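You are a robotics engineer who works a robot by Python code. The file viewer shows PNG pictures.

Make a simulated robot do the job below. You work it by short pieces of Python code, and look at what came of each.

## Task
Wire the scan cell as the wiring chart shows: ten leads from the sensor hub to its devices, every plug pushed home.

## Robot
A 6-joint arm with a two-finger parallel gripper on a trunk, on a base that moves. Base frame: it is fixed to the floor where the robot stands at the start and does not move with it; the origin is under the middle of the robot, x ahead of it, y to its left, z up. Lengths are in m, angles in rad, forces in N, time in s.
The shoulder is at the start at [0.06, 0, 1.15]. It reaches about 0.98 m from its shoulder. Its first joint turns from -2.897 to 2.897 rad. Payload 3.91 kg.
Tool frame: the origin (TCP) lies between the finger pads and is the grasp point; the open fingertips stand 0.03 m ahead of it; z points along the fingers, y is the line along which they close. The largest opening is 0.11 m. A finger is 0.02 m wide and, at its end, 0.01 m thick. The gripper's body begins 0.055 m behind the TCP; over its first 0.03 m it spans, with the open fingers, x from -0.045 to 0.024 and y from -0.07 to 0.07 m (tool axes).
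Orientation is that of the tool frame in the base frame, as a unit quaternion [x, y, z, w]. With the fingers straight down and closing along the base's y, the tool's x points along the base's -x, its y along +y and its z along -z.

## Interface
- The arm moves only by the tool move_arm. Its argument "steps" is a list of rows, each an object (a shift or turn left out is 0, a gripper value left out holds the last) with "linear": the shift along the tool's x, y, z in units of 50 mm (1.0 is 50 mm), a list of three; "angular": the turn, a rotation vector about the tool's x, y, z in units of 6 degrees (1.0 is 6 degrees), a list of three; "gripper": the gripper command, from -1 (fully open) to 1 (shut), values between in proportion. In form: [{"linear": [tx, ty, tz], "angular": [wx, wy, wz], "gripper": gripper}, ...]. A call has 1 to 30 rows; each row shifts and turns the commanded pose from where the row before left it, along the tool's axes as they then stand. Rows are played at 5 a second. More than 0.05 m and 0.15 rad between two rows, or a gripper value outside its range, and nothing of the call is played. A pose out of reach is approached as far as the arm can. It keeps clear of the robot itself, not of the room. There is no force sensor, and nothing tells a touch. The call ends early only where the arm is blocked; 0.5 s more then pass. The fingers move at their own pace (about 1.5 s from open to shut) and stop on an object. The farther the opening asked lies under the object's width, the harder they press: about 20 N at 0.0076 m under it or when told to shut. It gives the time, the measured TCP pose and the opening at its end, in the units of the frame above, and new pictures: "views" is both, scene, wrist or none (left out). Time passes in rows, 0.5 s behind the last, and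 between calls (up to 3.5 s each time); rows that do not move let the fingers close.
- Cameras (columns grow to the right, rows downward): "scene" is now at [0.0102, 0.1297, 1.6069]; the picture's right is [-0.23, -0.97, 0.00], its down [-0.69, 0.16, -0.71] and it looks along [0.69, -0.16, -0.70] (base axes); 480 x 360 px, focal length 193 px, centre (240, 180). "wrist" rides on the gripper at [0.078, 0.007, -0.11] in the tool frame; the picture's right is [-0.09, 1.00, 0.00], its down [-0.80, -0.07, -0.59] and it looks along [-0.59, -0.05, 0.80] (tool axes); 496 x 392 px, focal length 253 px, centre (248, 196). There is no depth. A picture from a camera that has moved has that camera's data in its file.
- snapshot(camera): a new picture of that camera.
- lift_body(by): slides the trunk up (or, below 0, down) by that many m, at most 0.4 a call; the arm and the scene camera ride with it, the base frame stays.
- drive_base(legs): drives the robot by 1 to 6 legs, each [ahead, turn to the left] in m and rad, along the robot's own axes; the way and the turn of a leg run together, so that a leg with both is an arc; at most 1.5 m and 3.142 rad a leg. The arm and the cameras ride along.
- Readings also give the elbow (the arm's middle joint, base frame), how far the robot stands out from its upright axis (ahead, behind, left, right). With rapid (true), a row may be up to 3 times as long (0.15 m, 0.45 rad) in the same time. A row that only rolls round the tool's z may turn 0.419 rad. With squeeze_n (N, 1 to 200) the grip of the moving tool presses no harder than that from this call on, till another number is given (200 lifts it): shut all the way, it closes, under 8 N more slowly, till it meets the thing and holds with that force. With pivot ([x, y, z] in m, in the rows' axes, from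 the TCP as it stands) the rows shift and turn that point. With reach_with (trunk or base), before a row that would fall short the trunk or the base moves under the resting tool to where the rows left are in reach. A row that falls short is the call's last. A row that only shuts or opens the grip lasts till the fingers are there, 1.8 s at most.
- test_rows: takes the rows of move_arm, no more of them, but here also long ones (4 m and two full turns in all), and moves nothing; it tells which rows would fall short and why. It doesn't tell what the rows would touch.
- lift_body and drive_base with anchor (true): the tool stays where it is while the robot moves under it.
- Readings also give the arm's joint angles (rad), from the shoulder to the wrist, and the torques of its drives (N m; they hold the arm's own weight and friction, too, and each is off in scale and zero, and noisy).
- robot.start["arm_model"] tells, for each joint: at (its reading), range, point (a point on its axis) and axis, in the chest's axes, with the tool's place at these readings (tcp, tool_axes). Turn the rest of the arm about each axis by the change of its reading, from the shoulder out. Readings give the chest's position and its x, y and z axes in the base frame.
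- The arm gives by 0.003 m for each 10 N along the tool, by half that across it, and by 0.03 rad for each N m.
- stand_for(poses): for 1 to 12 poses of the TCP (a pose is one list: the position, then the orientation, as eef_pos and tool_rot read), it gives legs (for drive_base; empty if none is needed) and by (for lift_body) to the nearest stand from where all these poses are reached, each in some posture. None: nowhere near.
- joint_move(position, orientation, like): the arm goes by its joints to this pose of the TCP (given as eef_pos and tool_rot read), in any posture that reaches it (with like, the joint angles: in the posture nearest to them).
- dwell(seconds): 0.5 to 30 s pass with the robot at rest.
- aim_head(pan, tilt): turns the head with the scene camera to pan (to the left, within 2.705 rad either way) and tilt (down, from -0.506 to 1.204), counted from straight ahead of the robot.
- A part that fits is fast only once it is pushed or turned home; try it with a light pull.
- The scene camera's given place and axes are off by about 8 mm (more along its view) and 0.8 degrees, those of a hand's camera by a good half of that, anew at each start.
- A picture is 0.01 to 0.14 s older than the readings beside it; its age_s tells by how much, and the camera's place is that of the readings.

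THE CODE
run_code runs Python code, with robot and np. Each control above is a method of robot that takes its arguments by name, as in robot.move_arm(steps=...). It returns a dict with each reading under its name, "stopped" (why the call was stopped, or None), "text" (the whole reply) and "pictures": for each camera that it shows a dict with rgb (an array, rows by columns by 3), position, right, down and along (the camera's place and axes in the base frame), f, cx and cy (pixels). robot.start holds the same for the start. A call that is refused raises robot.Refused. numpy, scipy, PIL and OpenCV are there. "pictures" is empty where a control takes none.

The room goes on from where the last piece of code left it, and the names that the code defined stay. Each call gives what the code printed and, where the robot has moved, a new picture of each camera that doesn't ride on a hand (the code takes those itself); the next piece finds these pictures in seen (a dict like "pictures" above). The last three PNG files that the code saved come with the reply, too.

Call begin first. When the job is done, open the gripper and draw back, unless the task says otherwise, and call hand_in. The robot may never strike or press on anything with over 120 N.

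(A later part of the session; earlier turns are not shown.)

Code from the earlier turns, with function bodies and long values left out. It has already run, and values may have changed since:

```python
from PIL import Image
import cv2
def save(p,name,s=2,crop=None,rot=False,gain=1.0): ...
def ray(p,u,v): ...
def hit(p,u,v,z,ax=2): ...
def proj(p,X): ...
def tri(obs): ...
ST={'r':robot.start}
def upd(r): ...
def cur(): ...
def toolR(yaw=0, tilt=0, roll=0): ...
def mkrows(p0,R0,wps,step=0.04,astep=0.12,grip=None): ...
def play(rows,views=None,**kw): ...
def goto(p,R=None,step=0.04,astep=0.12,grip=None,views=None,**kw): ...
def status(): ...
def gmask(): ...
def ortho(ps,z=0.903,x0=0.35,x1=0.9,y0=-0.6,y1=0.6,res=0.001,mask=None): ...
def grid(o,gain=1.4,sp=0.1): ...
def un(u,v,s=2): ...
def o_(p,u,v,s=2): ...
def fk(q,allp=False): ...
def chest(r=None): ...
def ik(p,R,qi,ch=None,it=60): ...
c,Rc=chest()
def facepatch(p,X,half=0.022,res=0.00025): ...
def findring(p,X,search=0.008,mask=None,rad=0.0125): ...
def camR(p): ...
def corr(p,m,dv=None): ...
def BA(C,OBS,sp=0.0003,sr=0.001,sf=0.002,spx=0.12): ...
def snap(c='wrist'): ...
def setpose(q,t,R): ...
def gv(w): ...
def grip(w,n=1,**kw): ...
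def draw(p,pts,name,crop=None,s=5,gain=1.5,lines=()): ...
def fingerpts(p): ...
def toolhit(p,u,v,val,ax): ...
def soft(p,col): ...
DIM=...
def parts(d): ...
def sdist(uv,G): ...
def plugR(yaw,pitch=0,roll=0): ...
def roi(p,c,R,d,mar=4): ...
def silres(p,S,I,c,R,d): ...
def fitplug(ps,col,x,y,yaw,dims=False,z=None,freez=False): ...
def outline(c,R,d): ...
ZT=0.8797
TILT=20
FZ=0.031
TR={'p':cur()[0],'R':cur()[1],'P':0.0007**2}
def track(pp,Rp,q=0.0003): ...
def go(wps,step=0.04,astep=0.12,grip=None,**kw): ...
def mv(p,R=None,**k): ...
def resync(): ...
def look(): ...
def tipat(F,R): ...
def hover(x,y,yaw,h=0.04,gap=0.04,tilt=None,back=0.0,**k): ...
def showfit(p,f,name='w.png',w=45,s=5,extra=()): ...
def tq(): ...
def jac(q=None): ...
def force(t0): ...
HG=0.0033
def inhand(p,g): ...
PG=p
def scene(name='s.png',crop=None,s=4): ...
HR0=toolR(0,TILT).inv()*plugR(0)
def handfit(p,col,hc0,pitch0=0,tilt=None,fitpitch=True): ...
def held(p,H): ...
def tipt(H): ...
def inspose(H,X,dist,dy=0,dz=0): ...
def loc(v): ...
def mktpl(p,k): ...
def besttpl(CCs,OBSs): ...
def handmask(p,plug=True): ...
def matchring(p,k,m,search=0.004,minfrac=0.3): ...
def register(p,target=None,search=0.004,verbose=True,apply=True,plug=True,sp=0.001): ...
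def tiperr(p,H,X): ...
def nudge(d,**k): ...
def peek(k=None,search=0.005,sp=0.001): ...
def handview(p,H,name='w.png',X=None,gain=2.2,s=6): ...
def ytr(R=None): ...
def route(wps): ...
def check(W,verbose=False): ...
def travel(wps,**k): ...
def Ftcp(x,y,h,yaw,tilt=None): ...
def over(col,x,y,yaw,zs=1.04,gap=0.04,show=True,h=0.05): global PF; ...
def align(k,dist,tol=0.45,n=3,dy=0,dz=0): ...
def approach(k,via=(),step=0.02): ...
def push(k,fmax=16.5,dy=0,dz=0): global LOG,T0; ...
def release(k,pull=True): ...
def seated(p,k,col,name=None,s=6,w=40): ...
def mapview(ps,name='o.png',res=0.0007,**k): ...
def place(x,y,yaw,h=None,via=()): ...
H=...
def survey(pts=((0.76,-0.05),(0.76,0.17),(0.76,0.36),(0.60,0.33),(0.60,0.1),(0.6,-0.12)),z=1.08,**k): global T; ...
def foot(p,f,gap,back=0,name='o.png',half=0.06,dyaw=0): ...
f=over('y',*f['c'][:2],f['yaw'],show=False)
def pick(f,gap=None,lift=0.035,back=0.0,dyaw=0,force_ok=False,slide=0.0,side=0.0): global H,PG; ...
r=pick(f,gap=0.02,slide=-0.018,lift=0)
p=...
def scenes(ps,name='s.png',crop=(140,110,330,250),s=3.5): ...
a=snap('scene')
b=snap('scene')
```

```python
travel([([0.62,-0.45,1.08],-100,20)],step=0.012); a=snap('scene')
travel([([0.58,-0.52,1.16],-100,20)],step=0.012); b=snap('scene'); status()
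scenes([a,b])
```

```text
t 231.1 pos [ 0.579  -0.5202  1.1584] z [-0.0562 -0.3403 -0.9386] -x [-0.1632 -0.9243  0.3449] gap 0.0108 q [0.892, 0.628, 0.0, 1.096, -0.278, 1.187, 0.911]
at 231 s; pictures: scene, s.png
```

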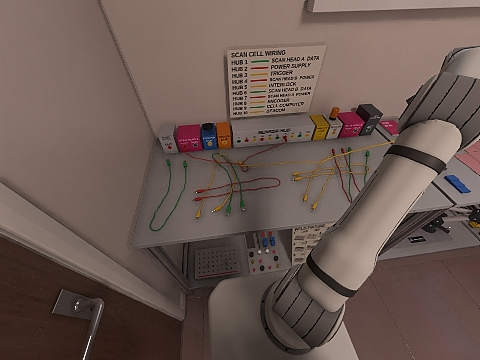

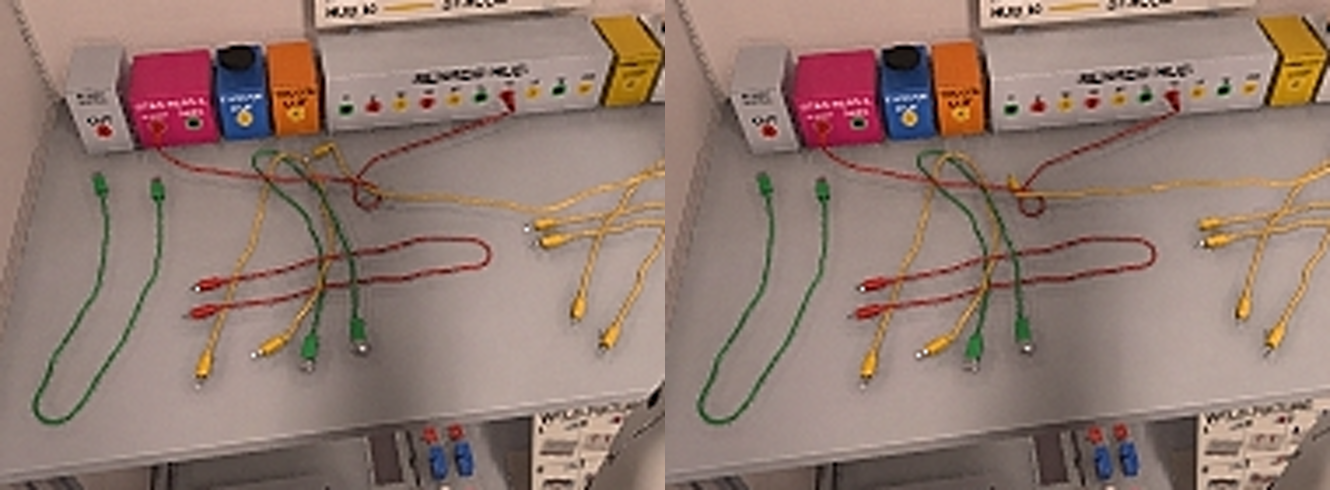

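```python
ps=[]
for i in range(3):
    t0=tq();mv(TR['p']+[-0.012,-0.025,0.02],step=0.01);ps.append(snap('scene'));print(force(t0))
scenes(ps,crop=(195,125,305,205),s=4.5)
```

```text
[-0.6916  0.6285  1.0405]
[ 0.6986 -0.1852  0.0854]
[-1.4943  3.7627  1.5172]
at 236 s; pictures: scene, s.png
```

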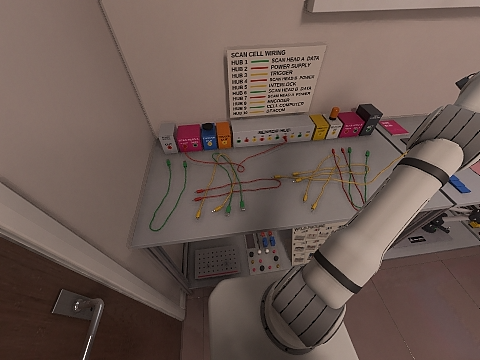

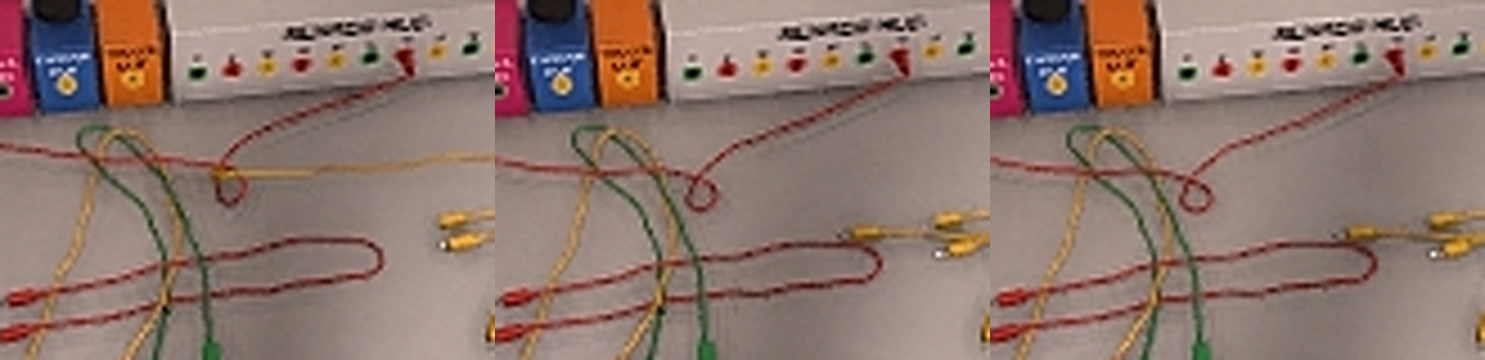

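```python
p=approach('H8',via=[([0.70,-0.40,1.15],-50,20),([0.80,-0.25,1.05],-5,20)])
```

```text
off target by 0.0043 [0.0018 0.0019 0.0034]
aligned H8 [-14.0587  -0.7517  -0.2732]
at 245 s; pictures: scene, w.png
```

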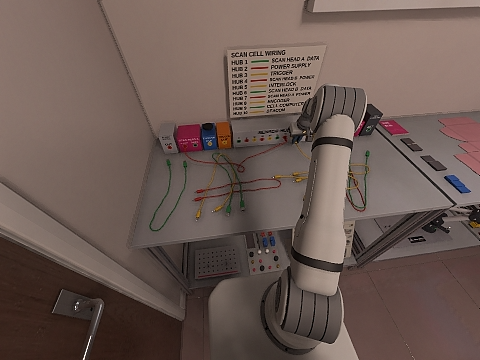

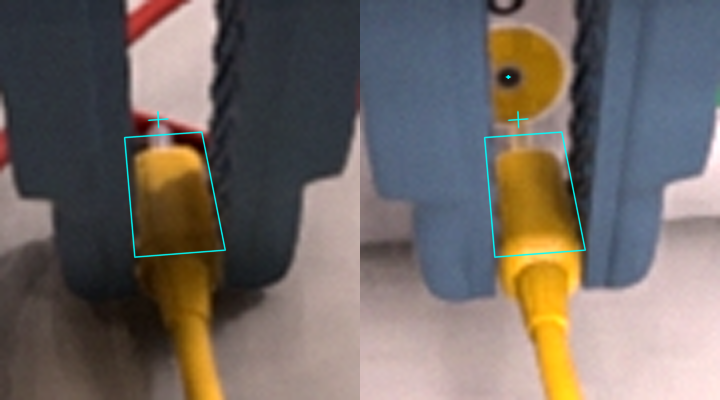

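```python
DIM['y']['hz']=0.0056
ok=push('H8'); print(ok)
if ok: release('H8')
```

```text
aligned H8 [-4.2918  0.1908  0.2126]
-1.4/1N 1.2/1N 3.0/1N 4.3/2N 5.7/2N 8.0/2N 9.2/5N 10.0/8N 10.7/10N 13.5/7N 14.7/9N 15.6/13N 15.6/16N 15.6/17N lat [-0.1098 -0.3417] F [16.8881  0.9832  1.7112]
True
pull -2.9 N, moved 0.4 mm
at 260 s; pictures: scene, w.png, w2.png
```

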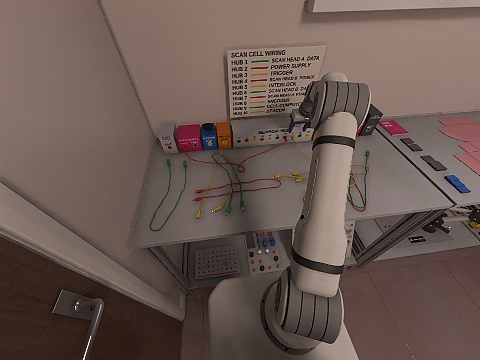

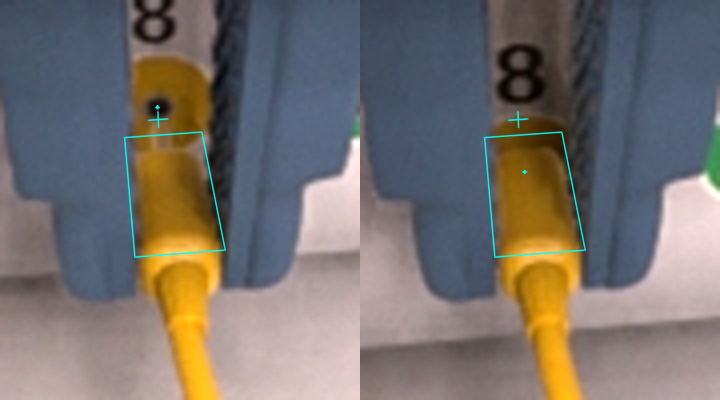

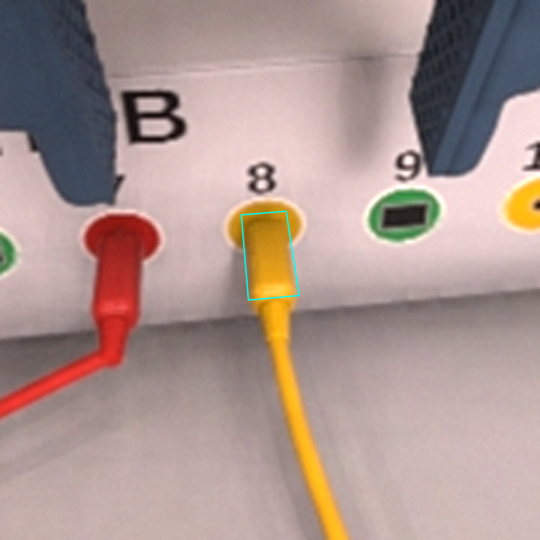

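```python
DIM['y']['pin']=0.0148
survey(pts=((0.76,-0.28),(0.6,-0.28),(0.6,-0.05),(0.76,-0.03),(0.76,0.2),(0.6,0.2)),y0=-0.55,y1=0.42)
```

```text
at 270 s; pictures: scene, o.png
```

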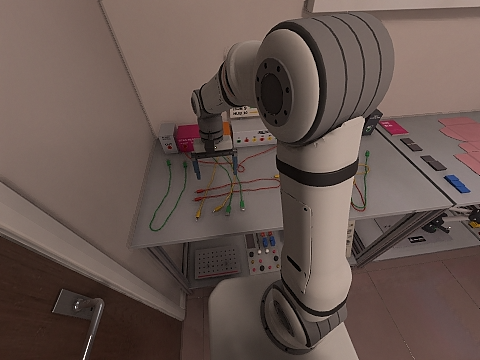

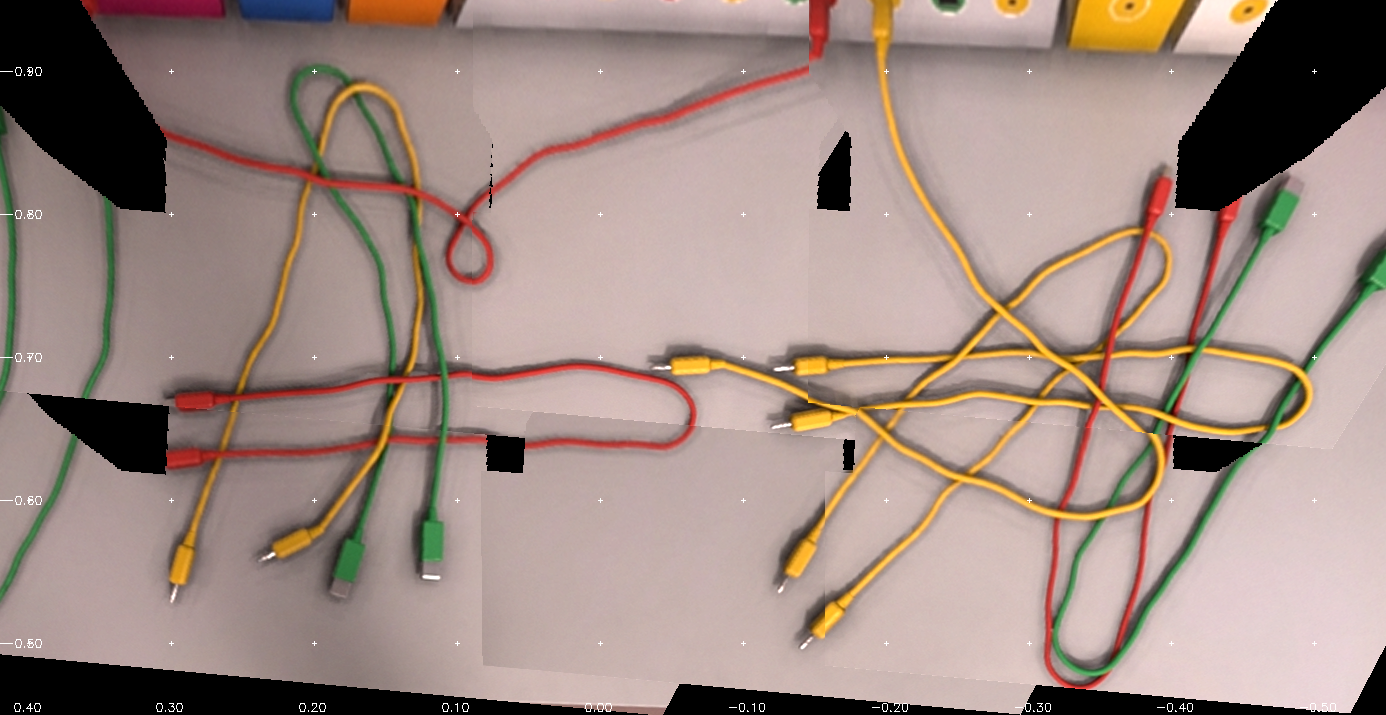

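```python
def inspect(f,gap=None,back=0,dyaw=0):
    p=look(); a=foot(p,f,gap or DIM[f['col']]['W']+0.01,back=back,name=None,half=0.05,dyaw=dyaw); b=showfit(p,f,None,w=62,s=4)
    Image.fromarray(np.hstack([a[:496,:496],b])).save('o.png')
f=over('y',0.695,-0.063,90,show=False); inspect(f)
```

```text
fit [ 0.6957 -0.0647  0.8857] yaw 93.9 rms 0.09
at 274 s; pictures: scene, o.png
```

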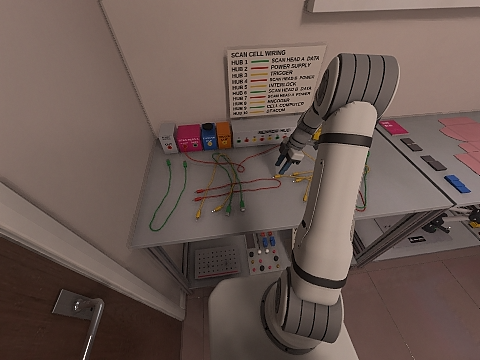

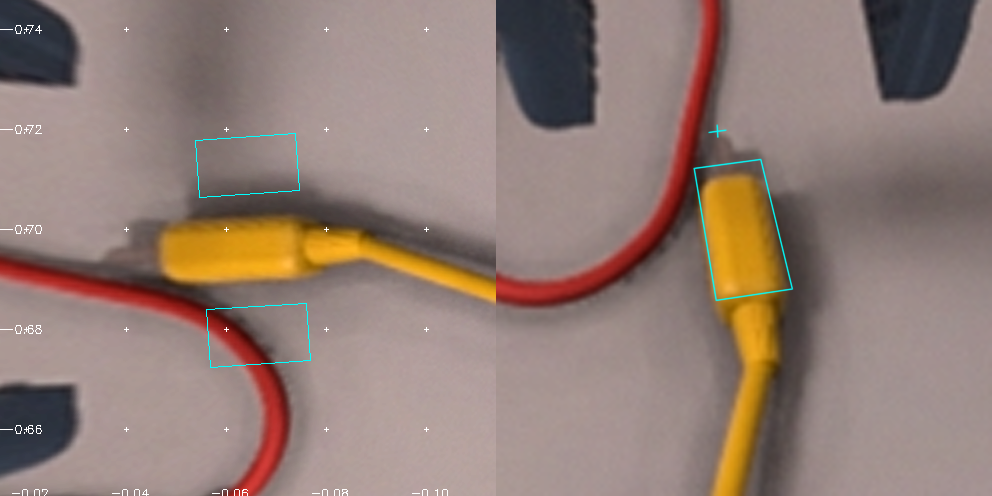

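```python
r=pick(f,gap=0.019,back=-0.003,slide=-0.012)
```

```text
grasp h 0.0030 s 0.0026 gap 0.0109 Fz 2.4
at 281 s; pictures: scene, w.png
```

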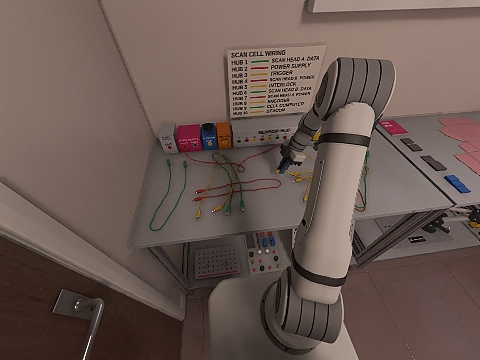

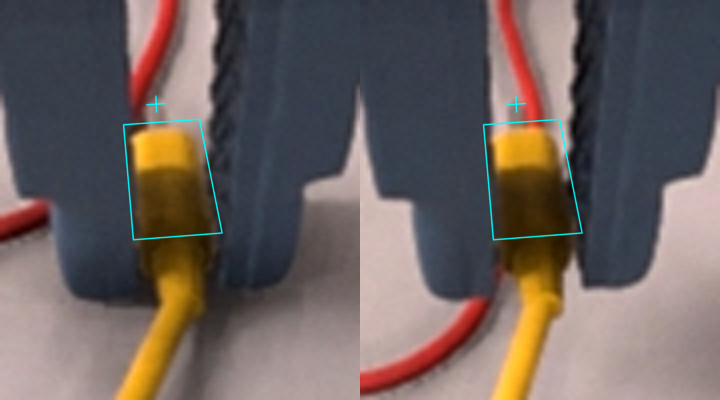

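```python
p=approach('Enc',via=[([0.70,-0.05,1.08],80,20),([0.76,0.15,1.12],30,20),([0.84,0.22,1.06],-2,20)])
```

```text
aligned Enc [-14.3869  -0.2677   0.2255]
at 290 s; pictures: scene, w.png
```

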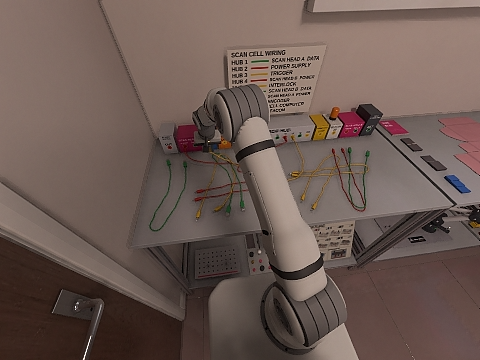

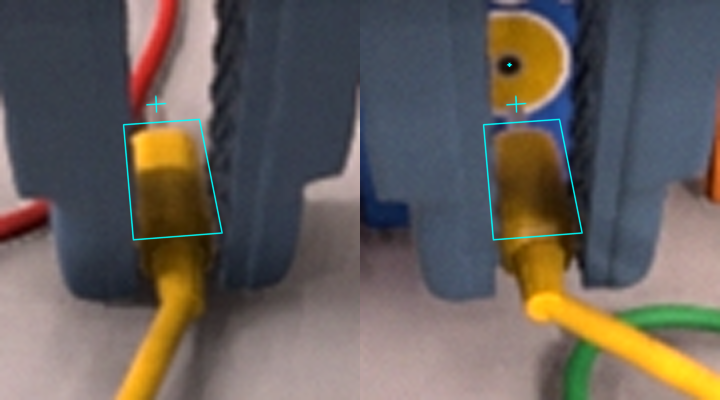

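```python
ok=push('Enc'); print(ok)
if ok:
    release('Enc'); survey(y0=-0.3)
```

```text
aligned Enc [-3.9356 -0.1754 -0.366 ]
-0.3/2N 1.1/1N 2.9/1N 4.0/2N 6.1/2N 7.9/5N 8.6/6N 9.5/9N 12.2/8N 13.5/7N 14.4/11N 14.5/15N 14.6/17N lat [ 0.0586 -0.5607] F [16.6127 -1.2023  1.2352]
True
pull -2.8 N, moved 0.2 mm
at 313 s; pictures: scene, w.png, w2.png, o.png
```

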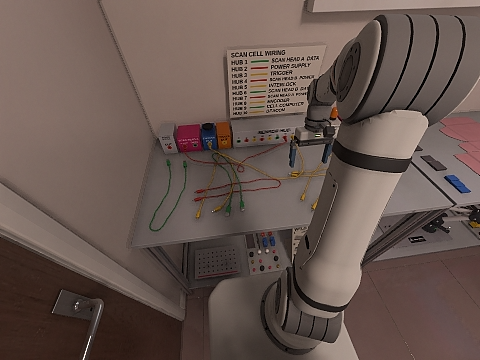

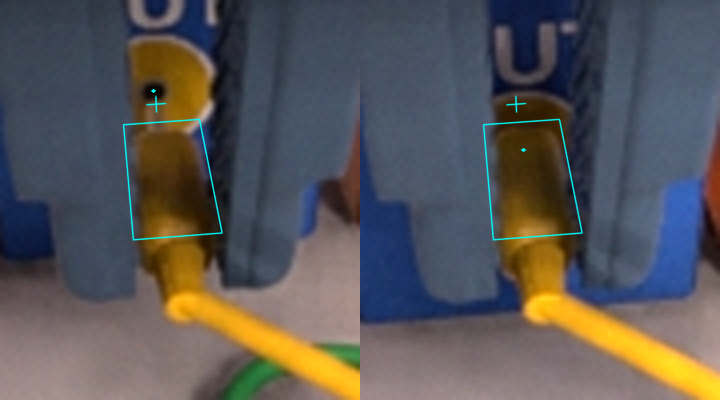

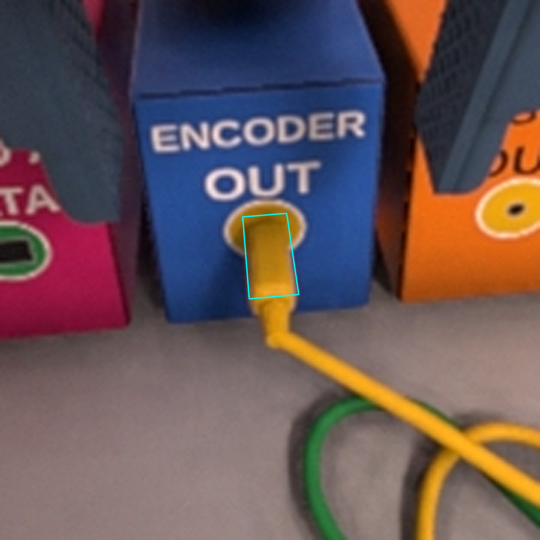

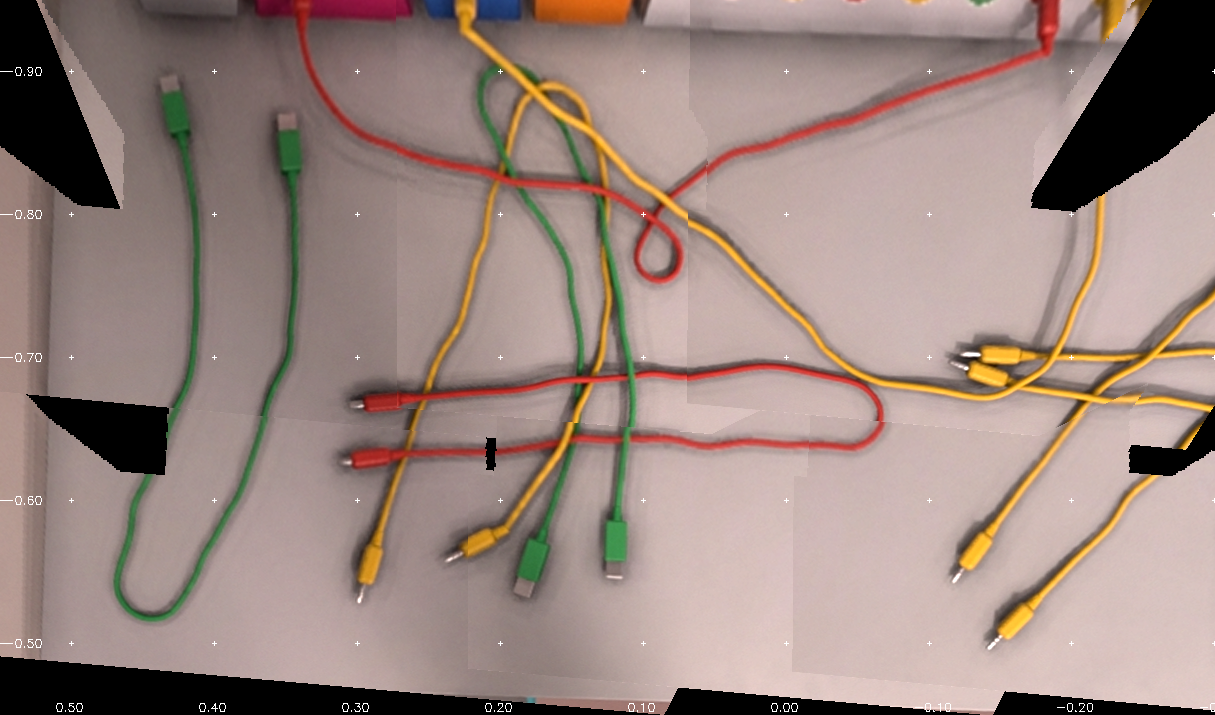

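```python
f=over('r',0.668,0.283,92,show=False); inspect(f)
```

```text
fit [0.6704 0.2827 0.8854] yaw 94.9 rms 0.06
at 317 s; pictures: scene, o.png
```

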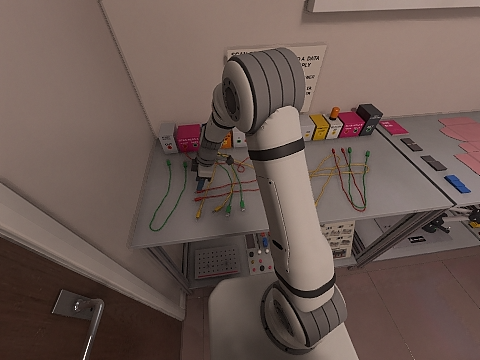

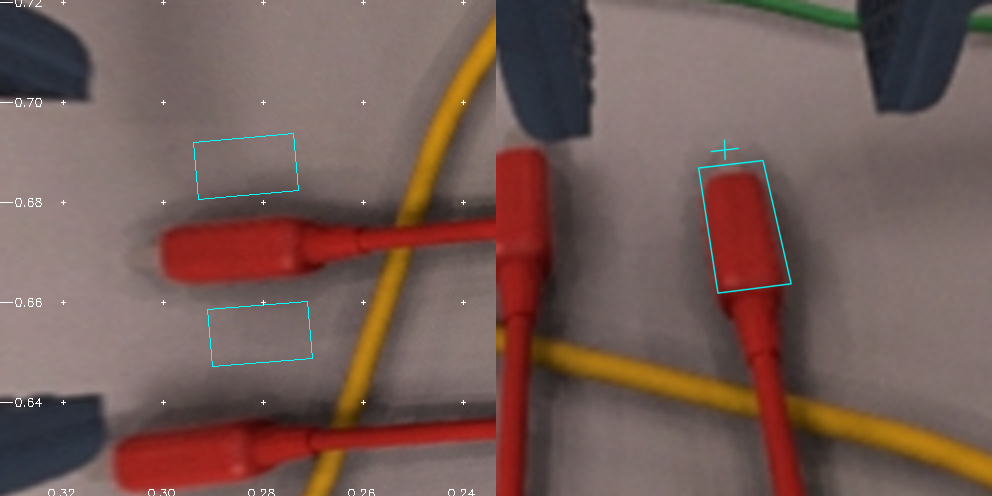

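```python
r=pick(f,lift=0.02)
if r:
    travel([([0.68,0.43,0.95],90,20)],step=0.015)
    travel([([0.72,0.43,1.12],80,20)],step=0.015); a=snap('scene')
    travel([([0.74,0.42,1.27],60,20)],step=0.015); b=snap('scene'); status()
    scenes([a,b])
```

```text
grasp h 0.0031 s -0.0004 gap 0.0109 Fz 0.8
t 330.4 pos [0.74   0.4205 1.2694] z [ 0.1643  0.2937 -0.9417] -x [0.4668 0.8178 0.3366] gap 0.0109 q [-0.562, 0.504, 0.0, 1.004, 0.171, 1.333, -0.52]
at 330 s; pictures: scene, w.png, s.png
```

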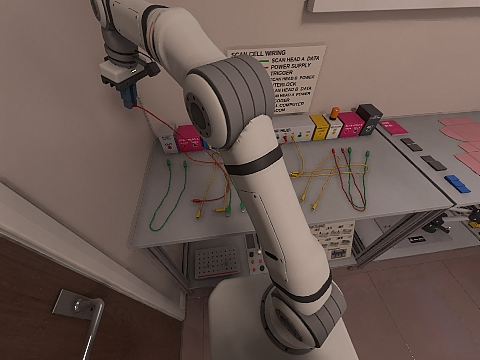

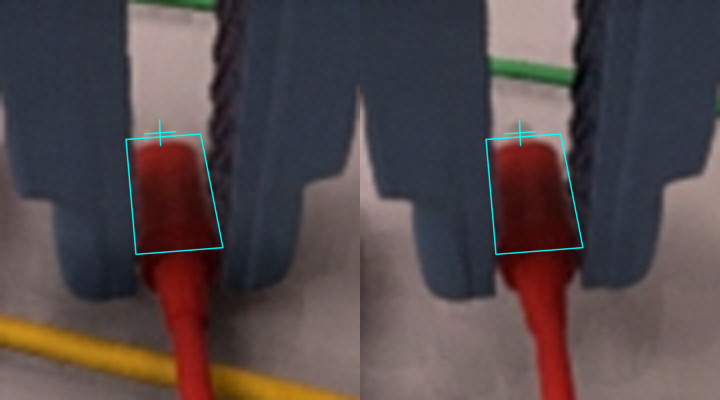

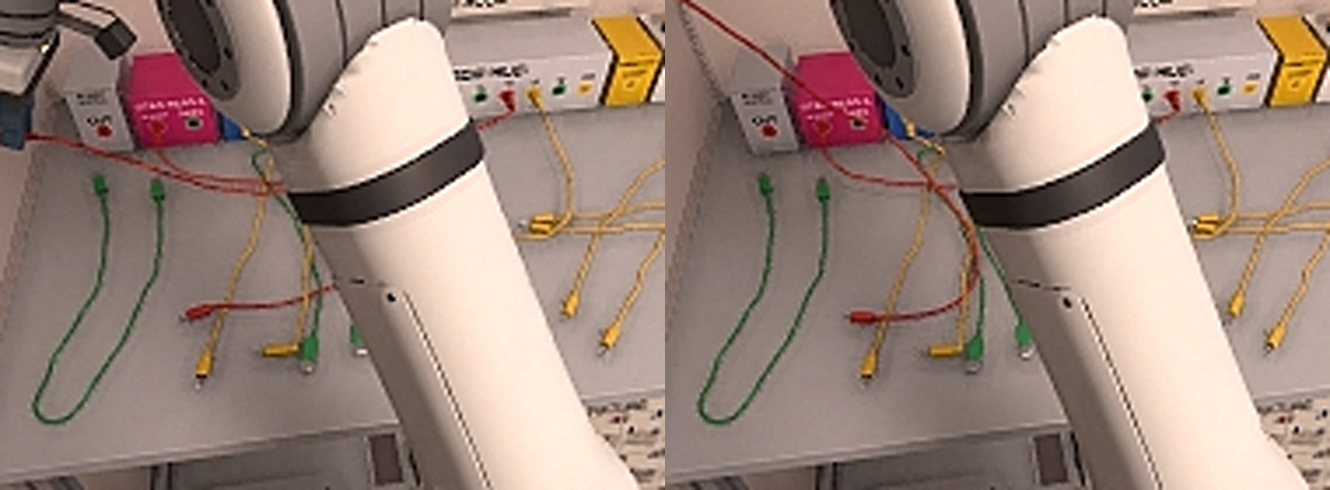

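```python
travel([([0.64,0.38,1.30],0,-10)],step=0.015); p=look(); save(p,'w.png',3,rot=True,crop=(0,0,400,240),gain=1.5)
```

```text
at 334 s; pictures: scene, w.png
```

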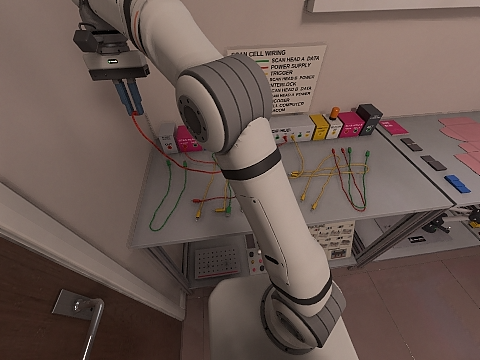

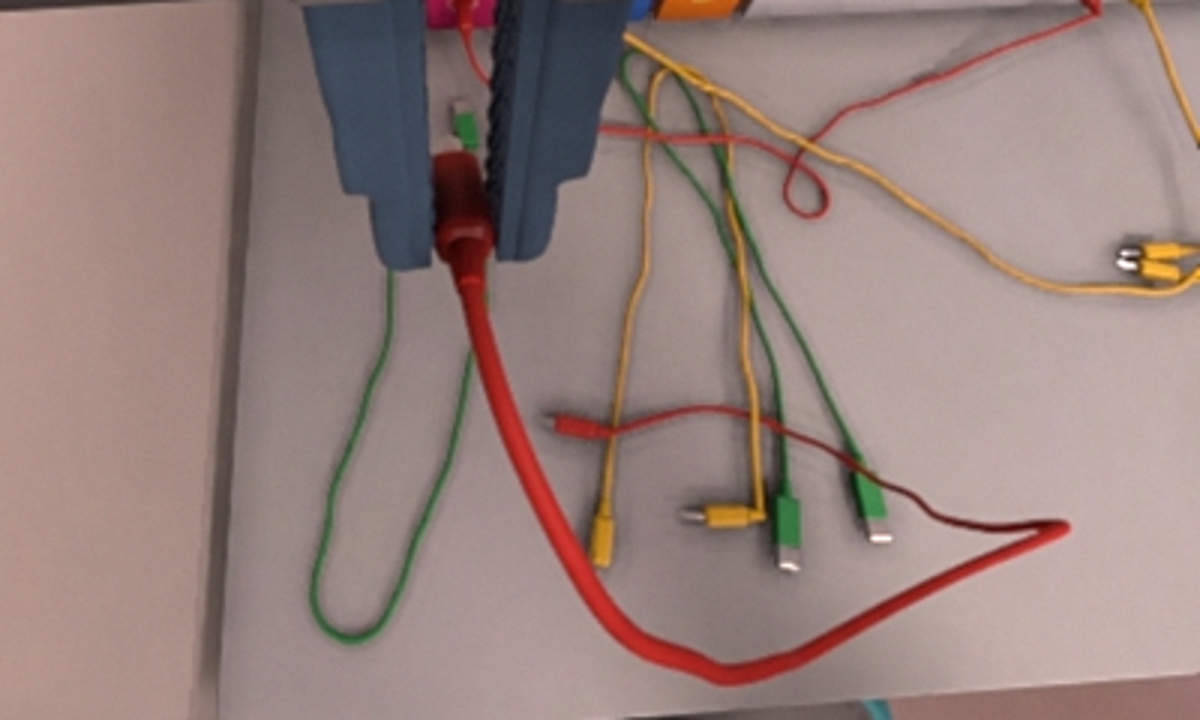

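```python
a=draw(p,[],None,crop=(90,55,225,135),s=9,gain=1.6)
Image.fromarray(a).save('w.png')
```

```text
at 334 s; pictures: w.png
```

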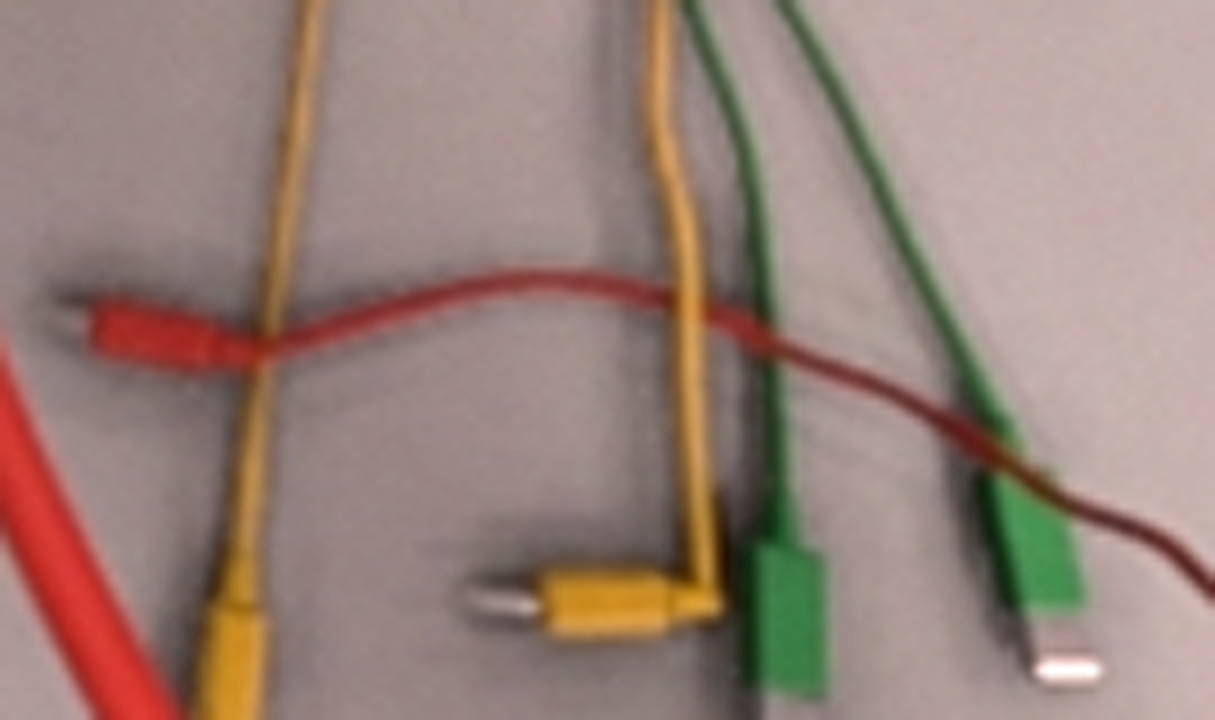

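```python
travel([([0.66,0.25,1.42],0,20)],step=0.015); a=snap('scene')
travel([([0.68,0.22,1.56],0,45)],step=0.012); upd(robot.dwell(seconds=1)); b=snap('scene'); status()
scenes([a,b],crop=(140,60,290,250),s=4)
```

```text
t 341.9 pos [0.679  0.2204 1.5599] z [ 0.7093 -0.0045 -0.7049] -x [ 0.7049 -0.0003  0.7093] gap 0.0109 q [-0.483, 0.148, 0.0, 0.806, -0.332, 1.464, 0.379]
at 342 s; pictures: scene, s.png
```

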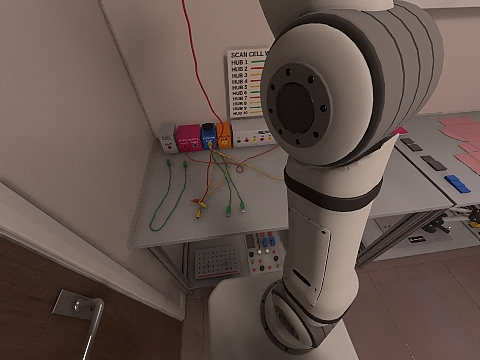

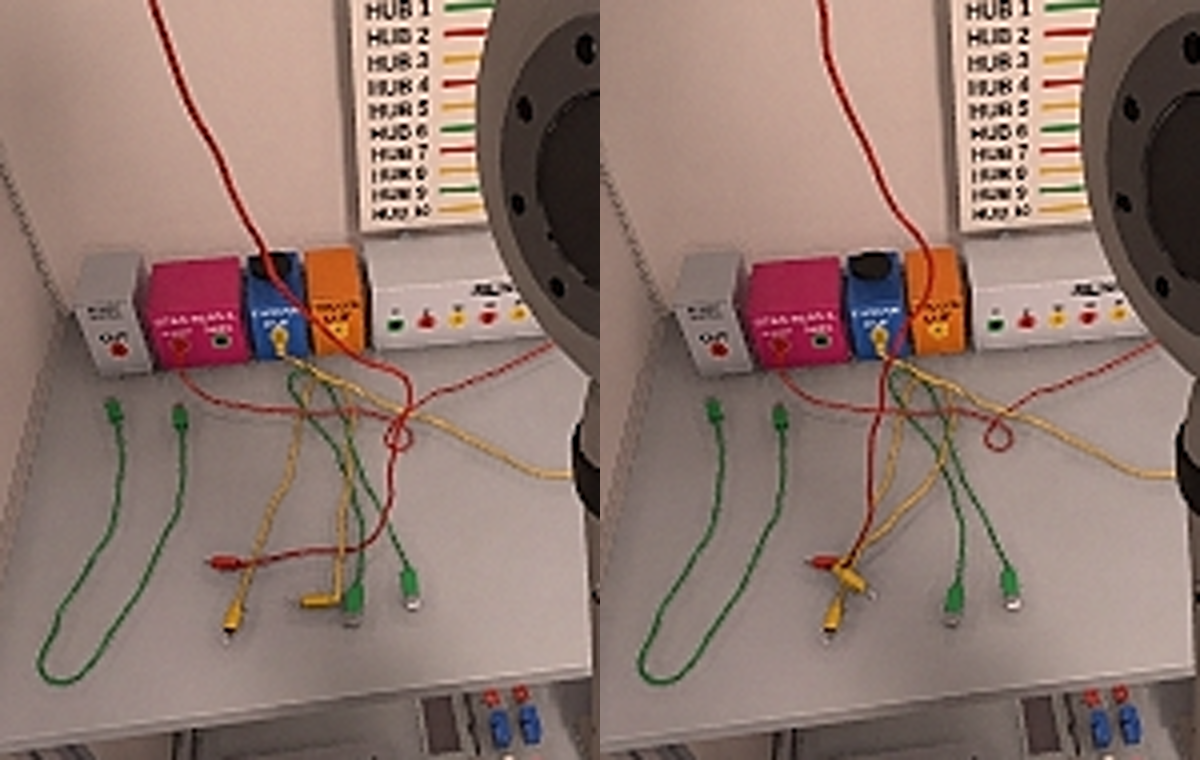

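```python
upd(robot.lift_body(by=0.05)); a=snap('scene'); upd(robot.lift_body(by=0.055)); upd(robot.dwell(seconds=1)); b=snap('scene'); resync(); status()
scenes([a,b],crop=(140,60,290,250),s=4)
```

```text
t 345.4 pos [0.6798 0.2202 1.6661] z [ 0.7093 -0.0045 -0.7049] -x [ 0.7049 -0.0003  0.7093] gap 0.0108 q [-0.487, 0.15, 0.0, 0.801, -0.333, 1.468, 0.38]
at 345 s; pictures: scene, s.png
```

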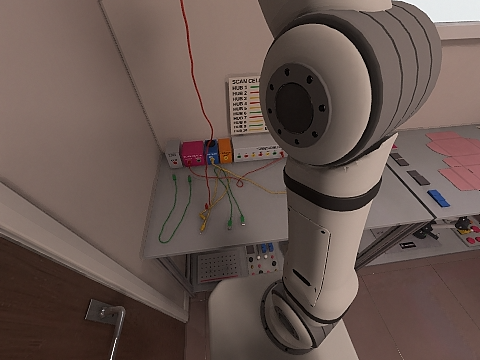

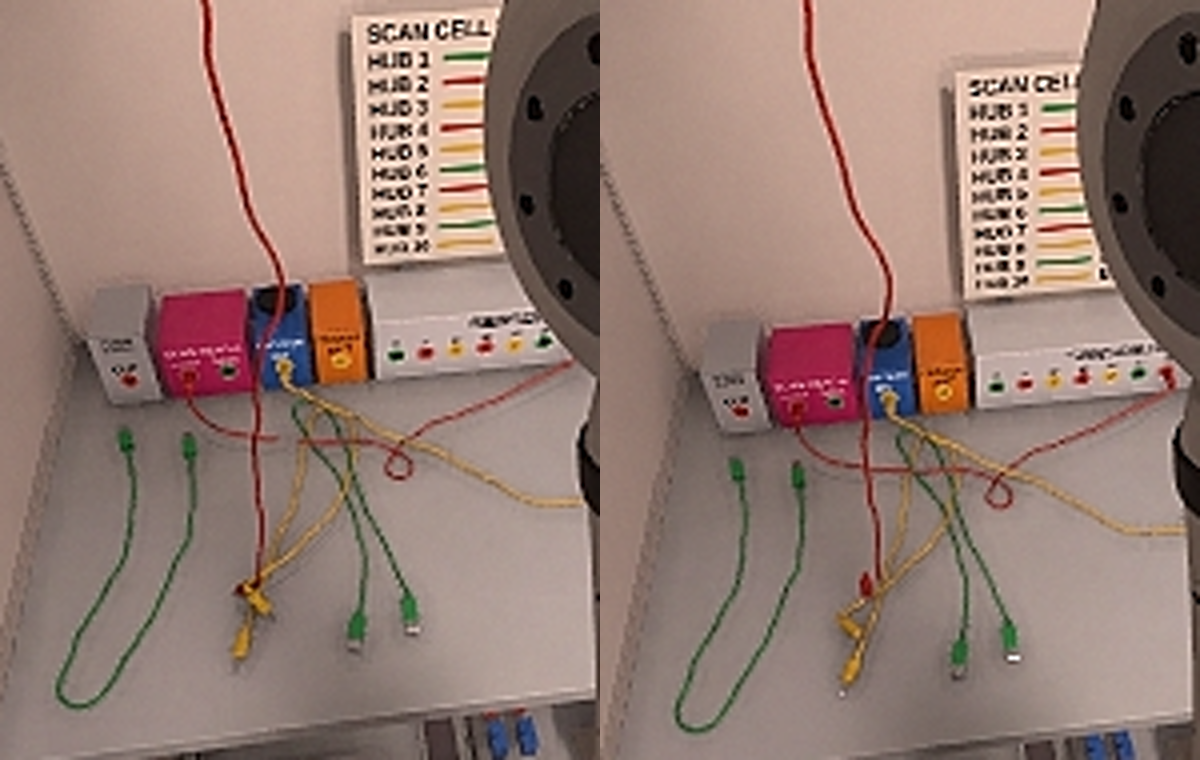

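```python
travel([([0.74,0.36,1.67],0,50)],step=0.012); upd(robot.dwell(seconds=1)); a=snap('scene')
upd(robot.lift_body(by=-0.105)); resync()
travel([([0.62,0.40,1.36],0,25)],step=0.015); b=snap('scene')
travel([([0.66,0.41,1.16],0,20)],step=0.015); c=snap('scene'); status()
scenes([a,b,c],crop=(120,100,250,260),s=3.6)
```

```text
Traceback (most recent call last):
  File "code61", line 2, in <module>
    travel([([0.74,0.36,1.67],0,50)],step=0.012); upd(robot.dwell(seconds=1)); a=snap('scene')
    ~~~~~~^^^^^^^^^^^^^^^^^^^^^^^^^^^^^^^^^^^^^^
  File "code34", line 29, in travel
    if c: raise RuntimeError(c)
          ^^^^^^^^^^^^^^^^^^^^^
RuntimeError: unreachable at [0.7199 0.3134 1.6687] q [-0.64  0.52  0.    0.22 -0.45  1.65  0.4 ]
at 345 s; pictures: none, as the robot has not moved
```

```python
travel([([0.70,0.37,1.665],10,62)],step=0.012); upd(robot.dwell(seconds=1)); a=snap('scene')
upd(robot.lift_body(by=-0.105)); resync()
travel([([0.62,0.40,1.36],0,25)],step=0.015); b=snap('scene')
travel([([0.66,0.41,1.16],0,20)],step=0.015); c=snap('scene'); status()
scenes([a,b,c],crop=(120,100,250,260),s=3.6)
```

```text
t 361.7 pos [0.6599 0.4113 1.1597] z [ 0.3445 -0.0003 -0.9388] -x [ 0.9388 -0.002   0.3445] gap 0.0108 q [-0.757, 0.339, 0.0, 1.56, -0.279, 0.998, 0.866]
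at 362 s; pictures: scene, s.png
```

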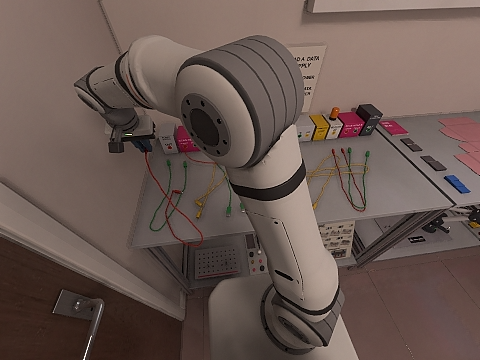

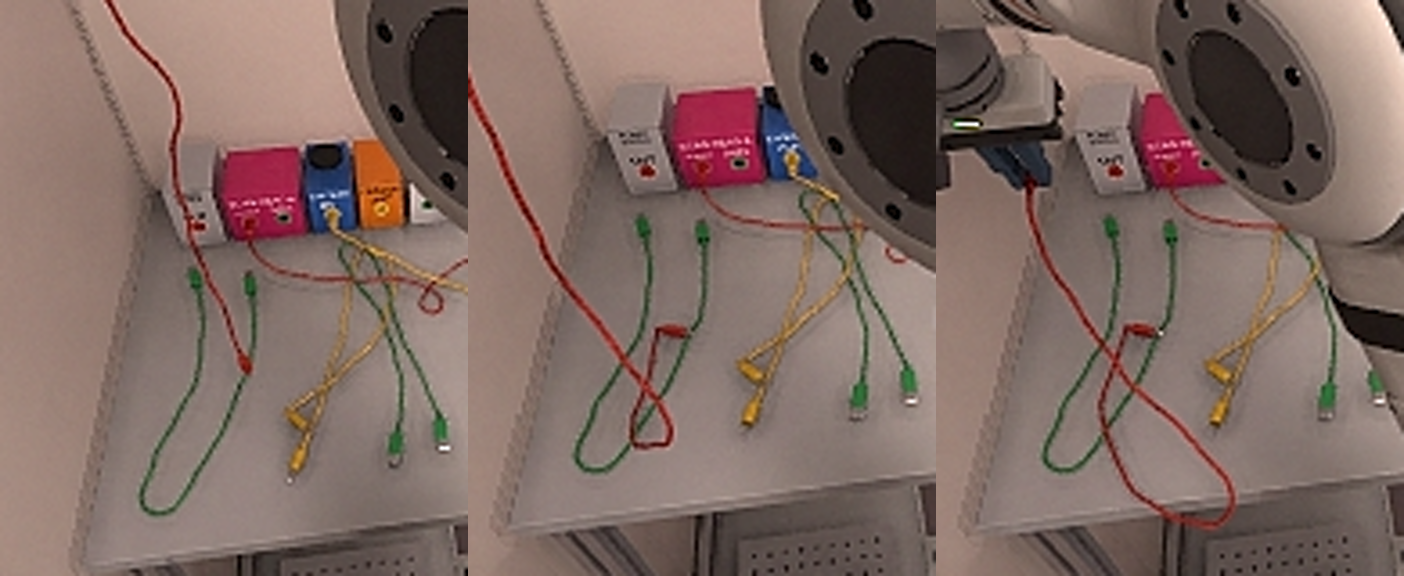

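```python
p=approach('Sup',via=[([0.80,0.41,1.06],-2,20)]); status()
```

```text
aligned Sup [-14.849   -0.6474  -0.3606]
t 367.5 pos [0.8953 0.4171 0.9457] z [ 0.3407 -0.0072 -0.9402] -x [ 0.9397 -0.0292  0.3407] gap 0.0108 q [-0.548, 1.058, 0.0, 0.876, -0.227, 0.92, 0.672]
at 367 s; pictures: scene, w.png
```

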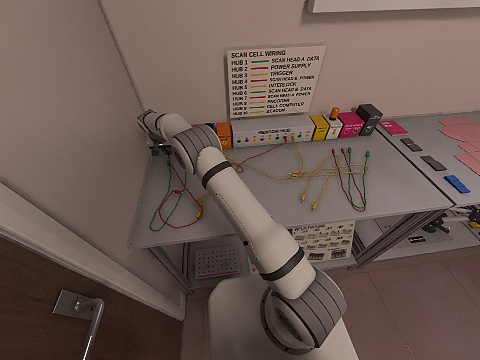

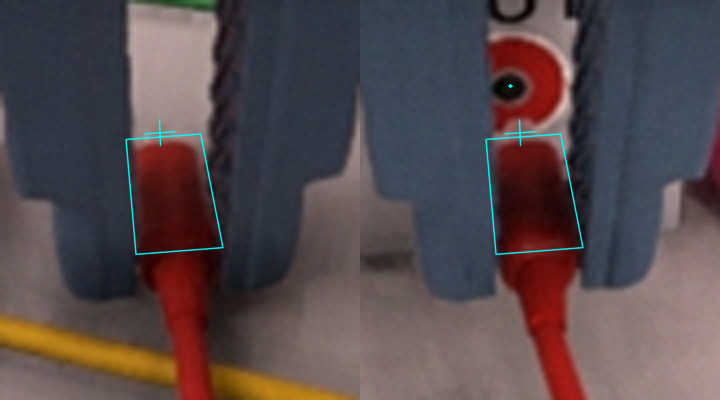

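```python
ok=push('Sup'); print(ok)
if ok:
    release('Sup'); survey(pts=((0.76,0.36),(0.60,0.36),(0.60,0.15),(0.76,0.15),(0.7,-0.05)),y0=-0.2)
```

```text
aligned Sup [-3.9924  0.0691 -0.0361]
-0.6/0N 0.0/2N 2.4/4N 2.6/5N 3.3/8N 6.3/5N 7.9/7N 8.1/10N 8.4/14N 8.9/15N 10.0/16N 10.9/15N 12.4/16N lat [0.4894 0.024 ] F [16.3442 -0.9729  3.463 ]
True
pull -3.8 N, moved 0.3 mm
at 391 s; pictures: scene, w.png, w2.png, o.png
```

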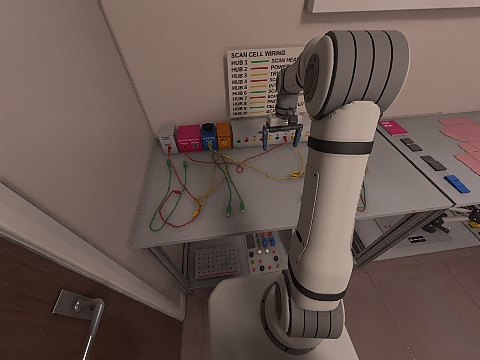

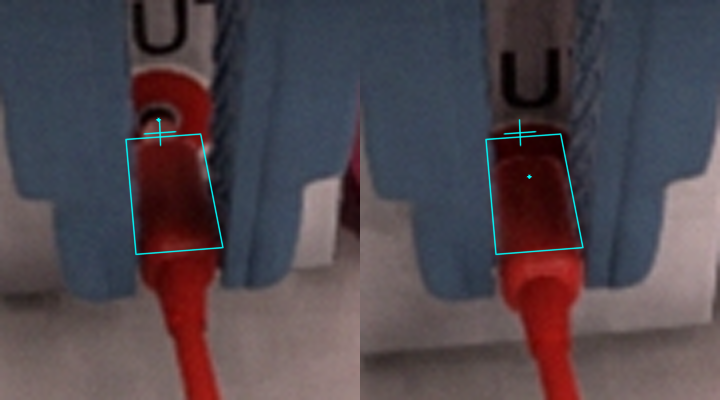

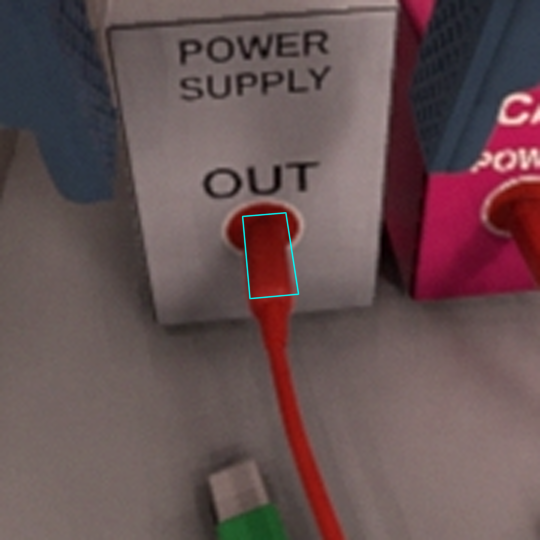

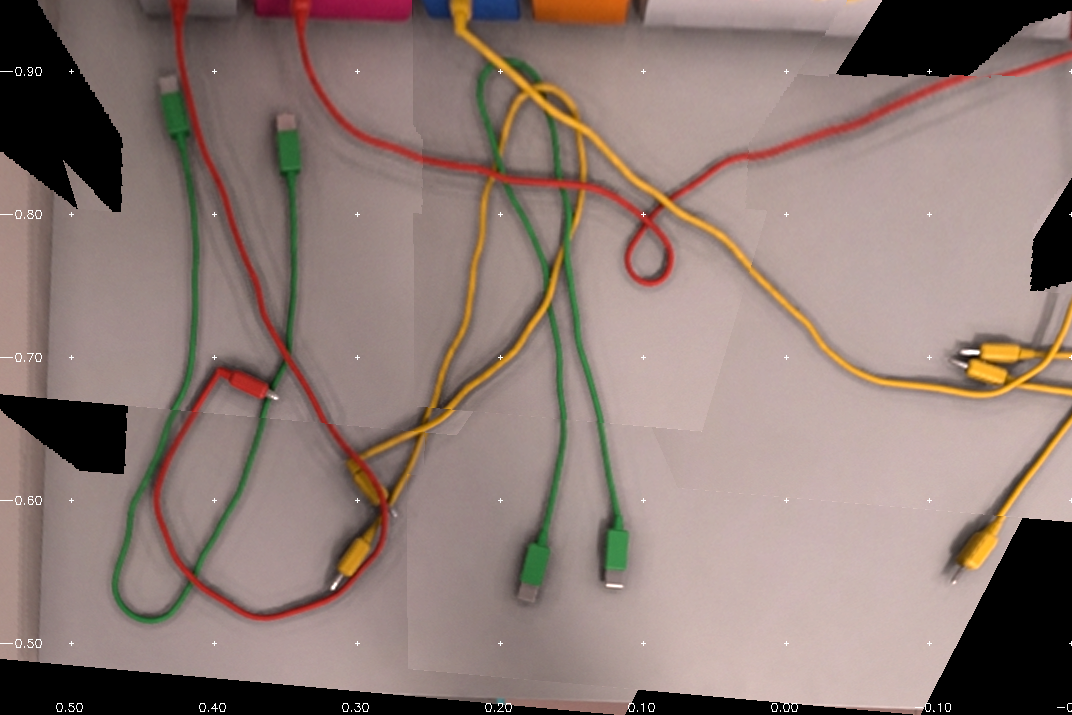

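```python
try:
    f=over('g',0.567,0.118,176,show=False); inspect(f); status()
except RuntimeError as e: print(e)
```

```text
unreachable at [0.5776 0.1173 0.9588] q [-0.15  0.42  0.    2.07  0.08  1.   -2.99]
at 391 s; pictures: none, as the robot has not moved
```

```python
def over(col,x,y,yaw,zs=1.04,gap=0.04,show=False,h=0.05,dyaw=0):
    y0,t0,_=ytr();p0=TR['p'];gy=yaw+dyaw;tg=Ftcp(x,y,h,gy);w=[]
    if np.linalg.norm((tg-p0)[:2])>0.04 or abs(y0-gy)>25:
        if p0[2]<zs-0.01: w.append(([min(p0[0],0.86),p0[1],zs],y0,t0))
        w.append(([tg[0],tg[1],zs],gy,TILT))
    travel(w+[(tg,gy,TILT)],grip=gap)
    p=look();f=fitplug([p],col,x,y,yaw)
    print('fit',f['c'],'yaw %.1f rms %.2f'%(f['yaw'],f['rms']),'q',ST['r']['joint angles'])
    return f
f=over('g',0.567,0.118,176,dyaw=-10); inspect(f,dyaw=166-f['yaw'],gap=0.032)
```

```text
fit [0.5673 0.1191 0.8857] yaw 175.3 rms 0.11 q [-0.122, 0.415, 0.0, 2.079, 0.136, 0.979, -2.88]
at 399 s; pictures: scene, o.png
```

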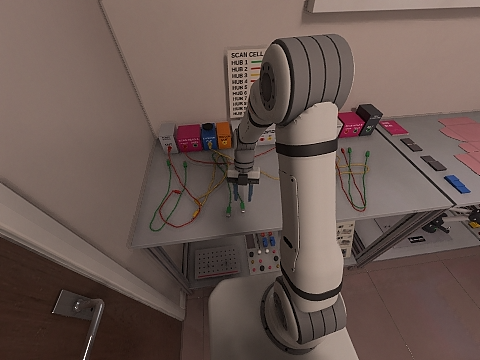

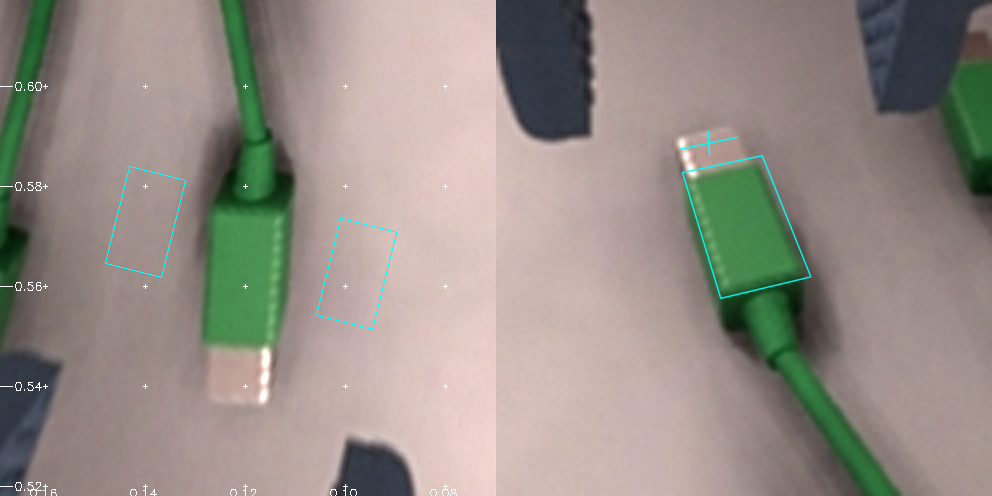

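```python
DIM['g']['hz']=0.0056
r=pick(f,gap=0.03,dyaw=-6)
if r:
    travel([([0.52,-0.02,1.0],140,20)],step=0.015); a=snap('scene')
    travel([([0.50,-0.16,1.12],110,20)],step=0.015); b=snap('scene'); status()
    scenes([a,b])
```

```text
grasp h 0.0031 s -0.0002 gap 0.0139 Fz -1.2
t 409.9 pos [ 0.5    -0.1591  1.1194] z [-0.1188  0.3268 -0.9376] -x [-0.3155  0.8829  0.3477] gap 0.0138 q [0.691, 0.129, 0.0, 1.96, 0.175, 1.367, -2.686]
at 410 s; pictures: scene, w.png, s.png
```

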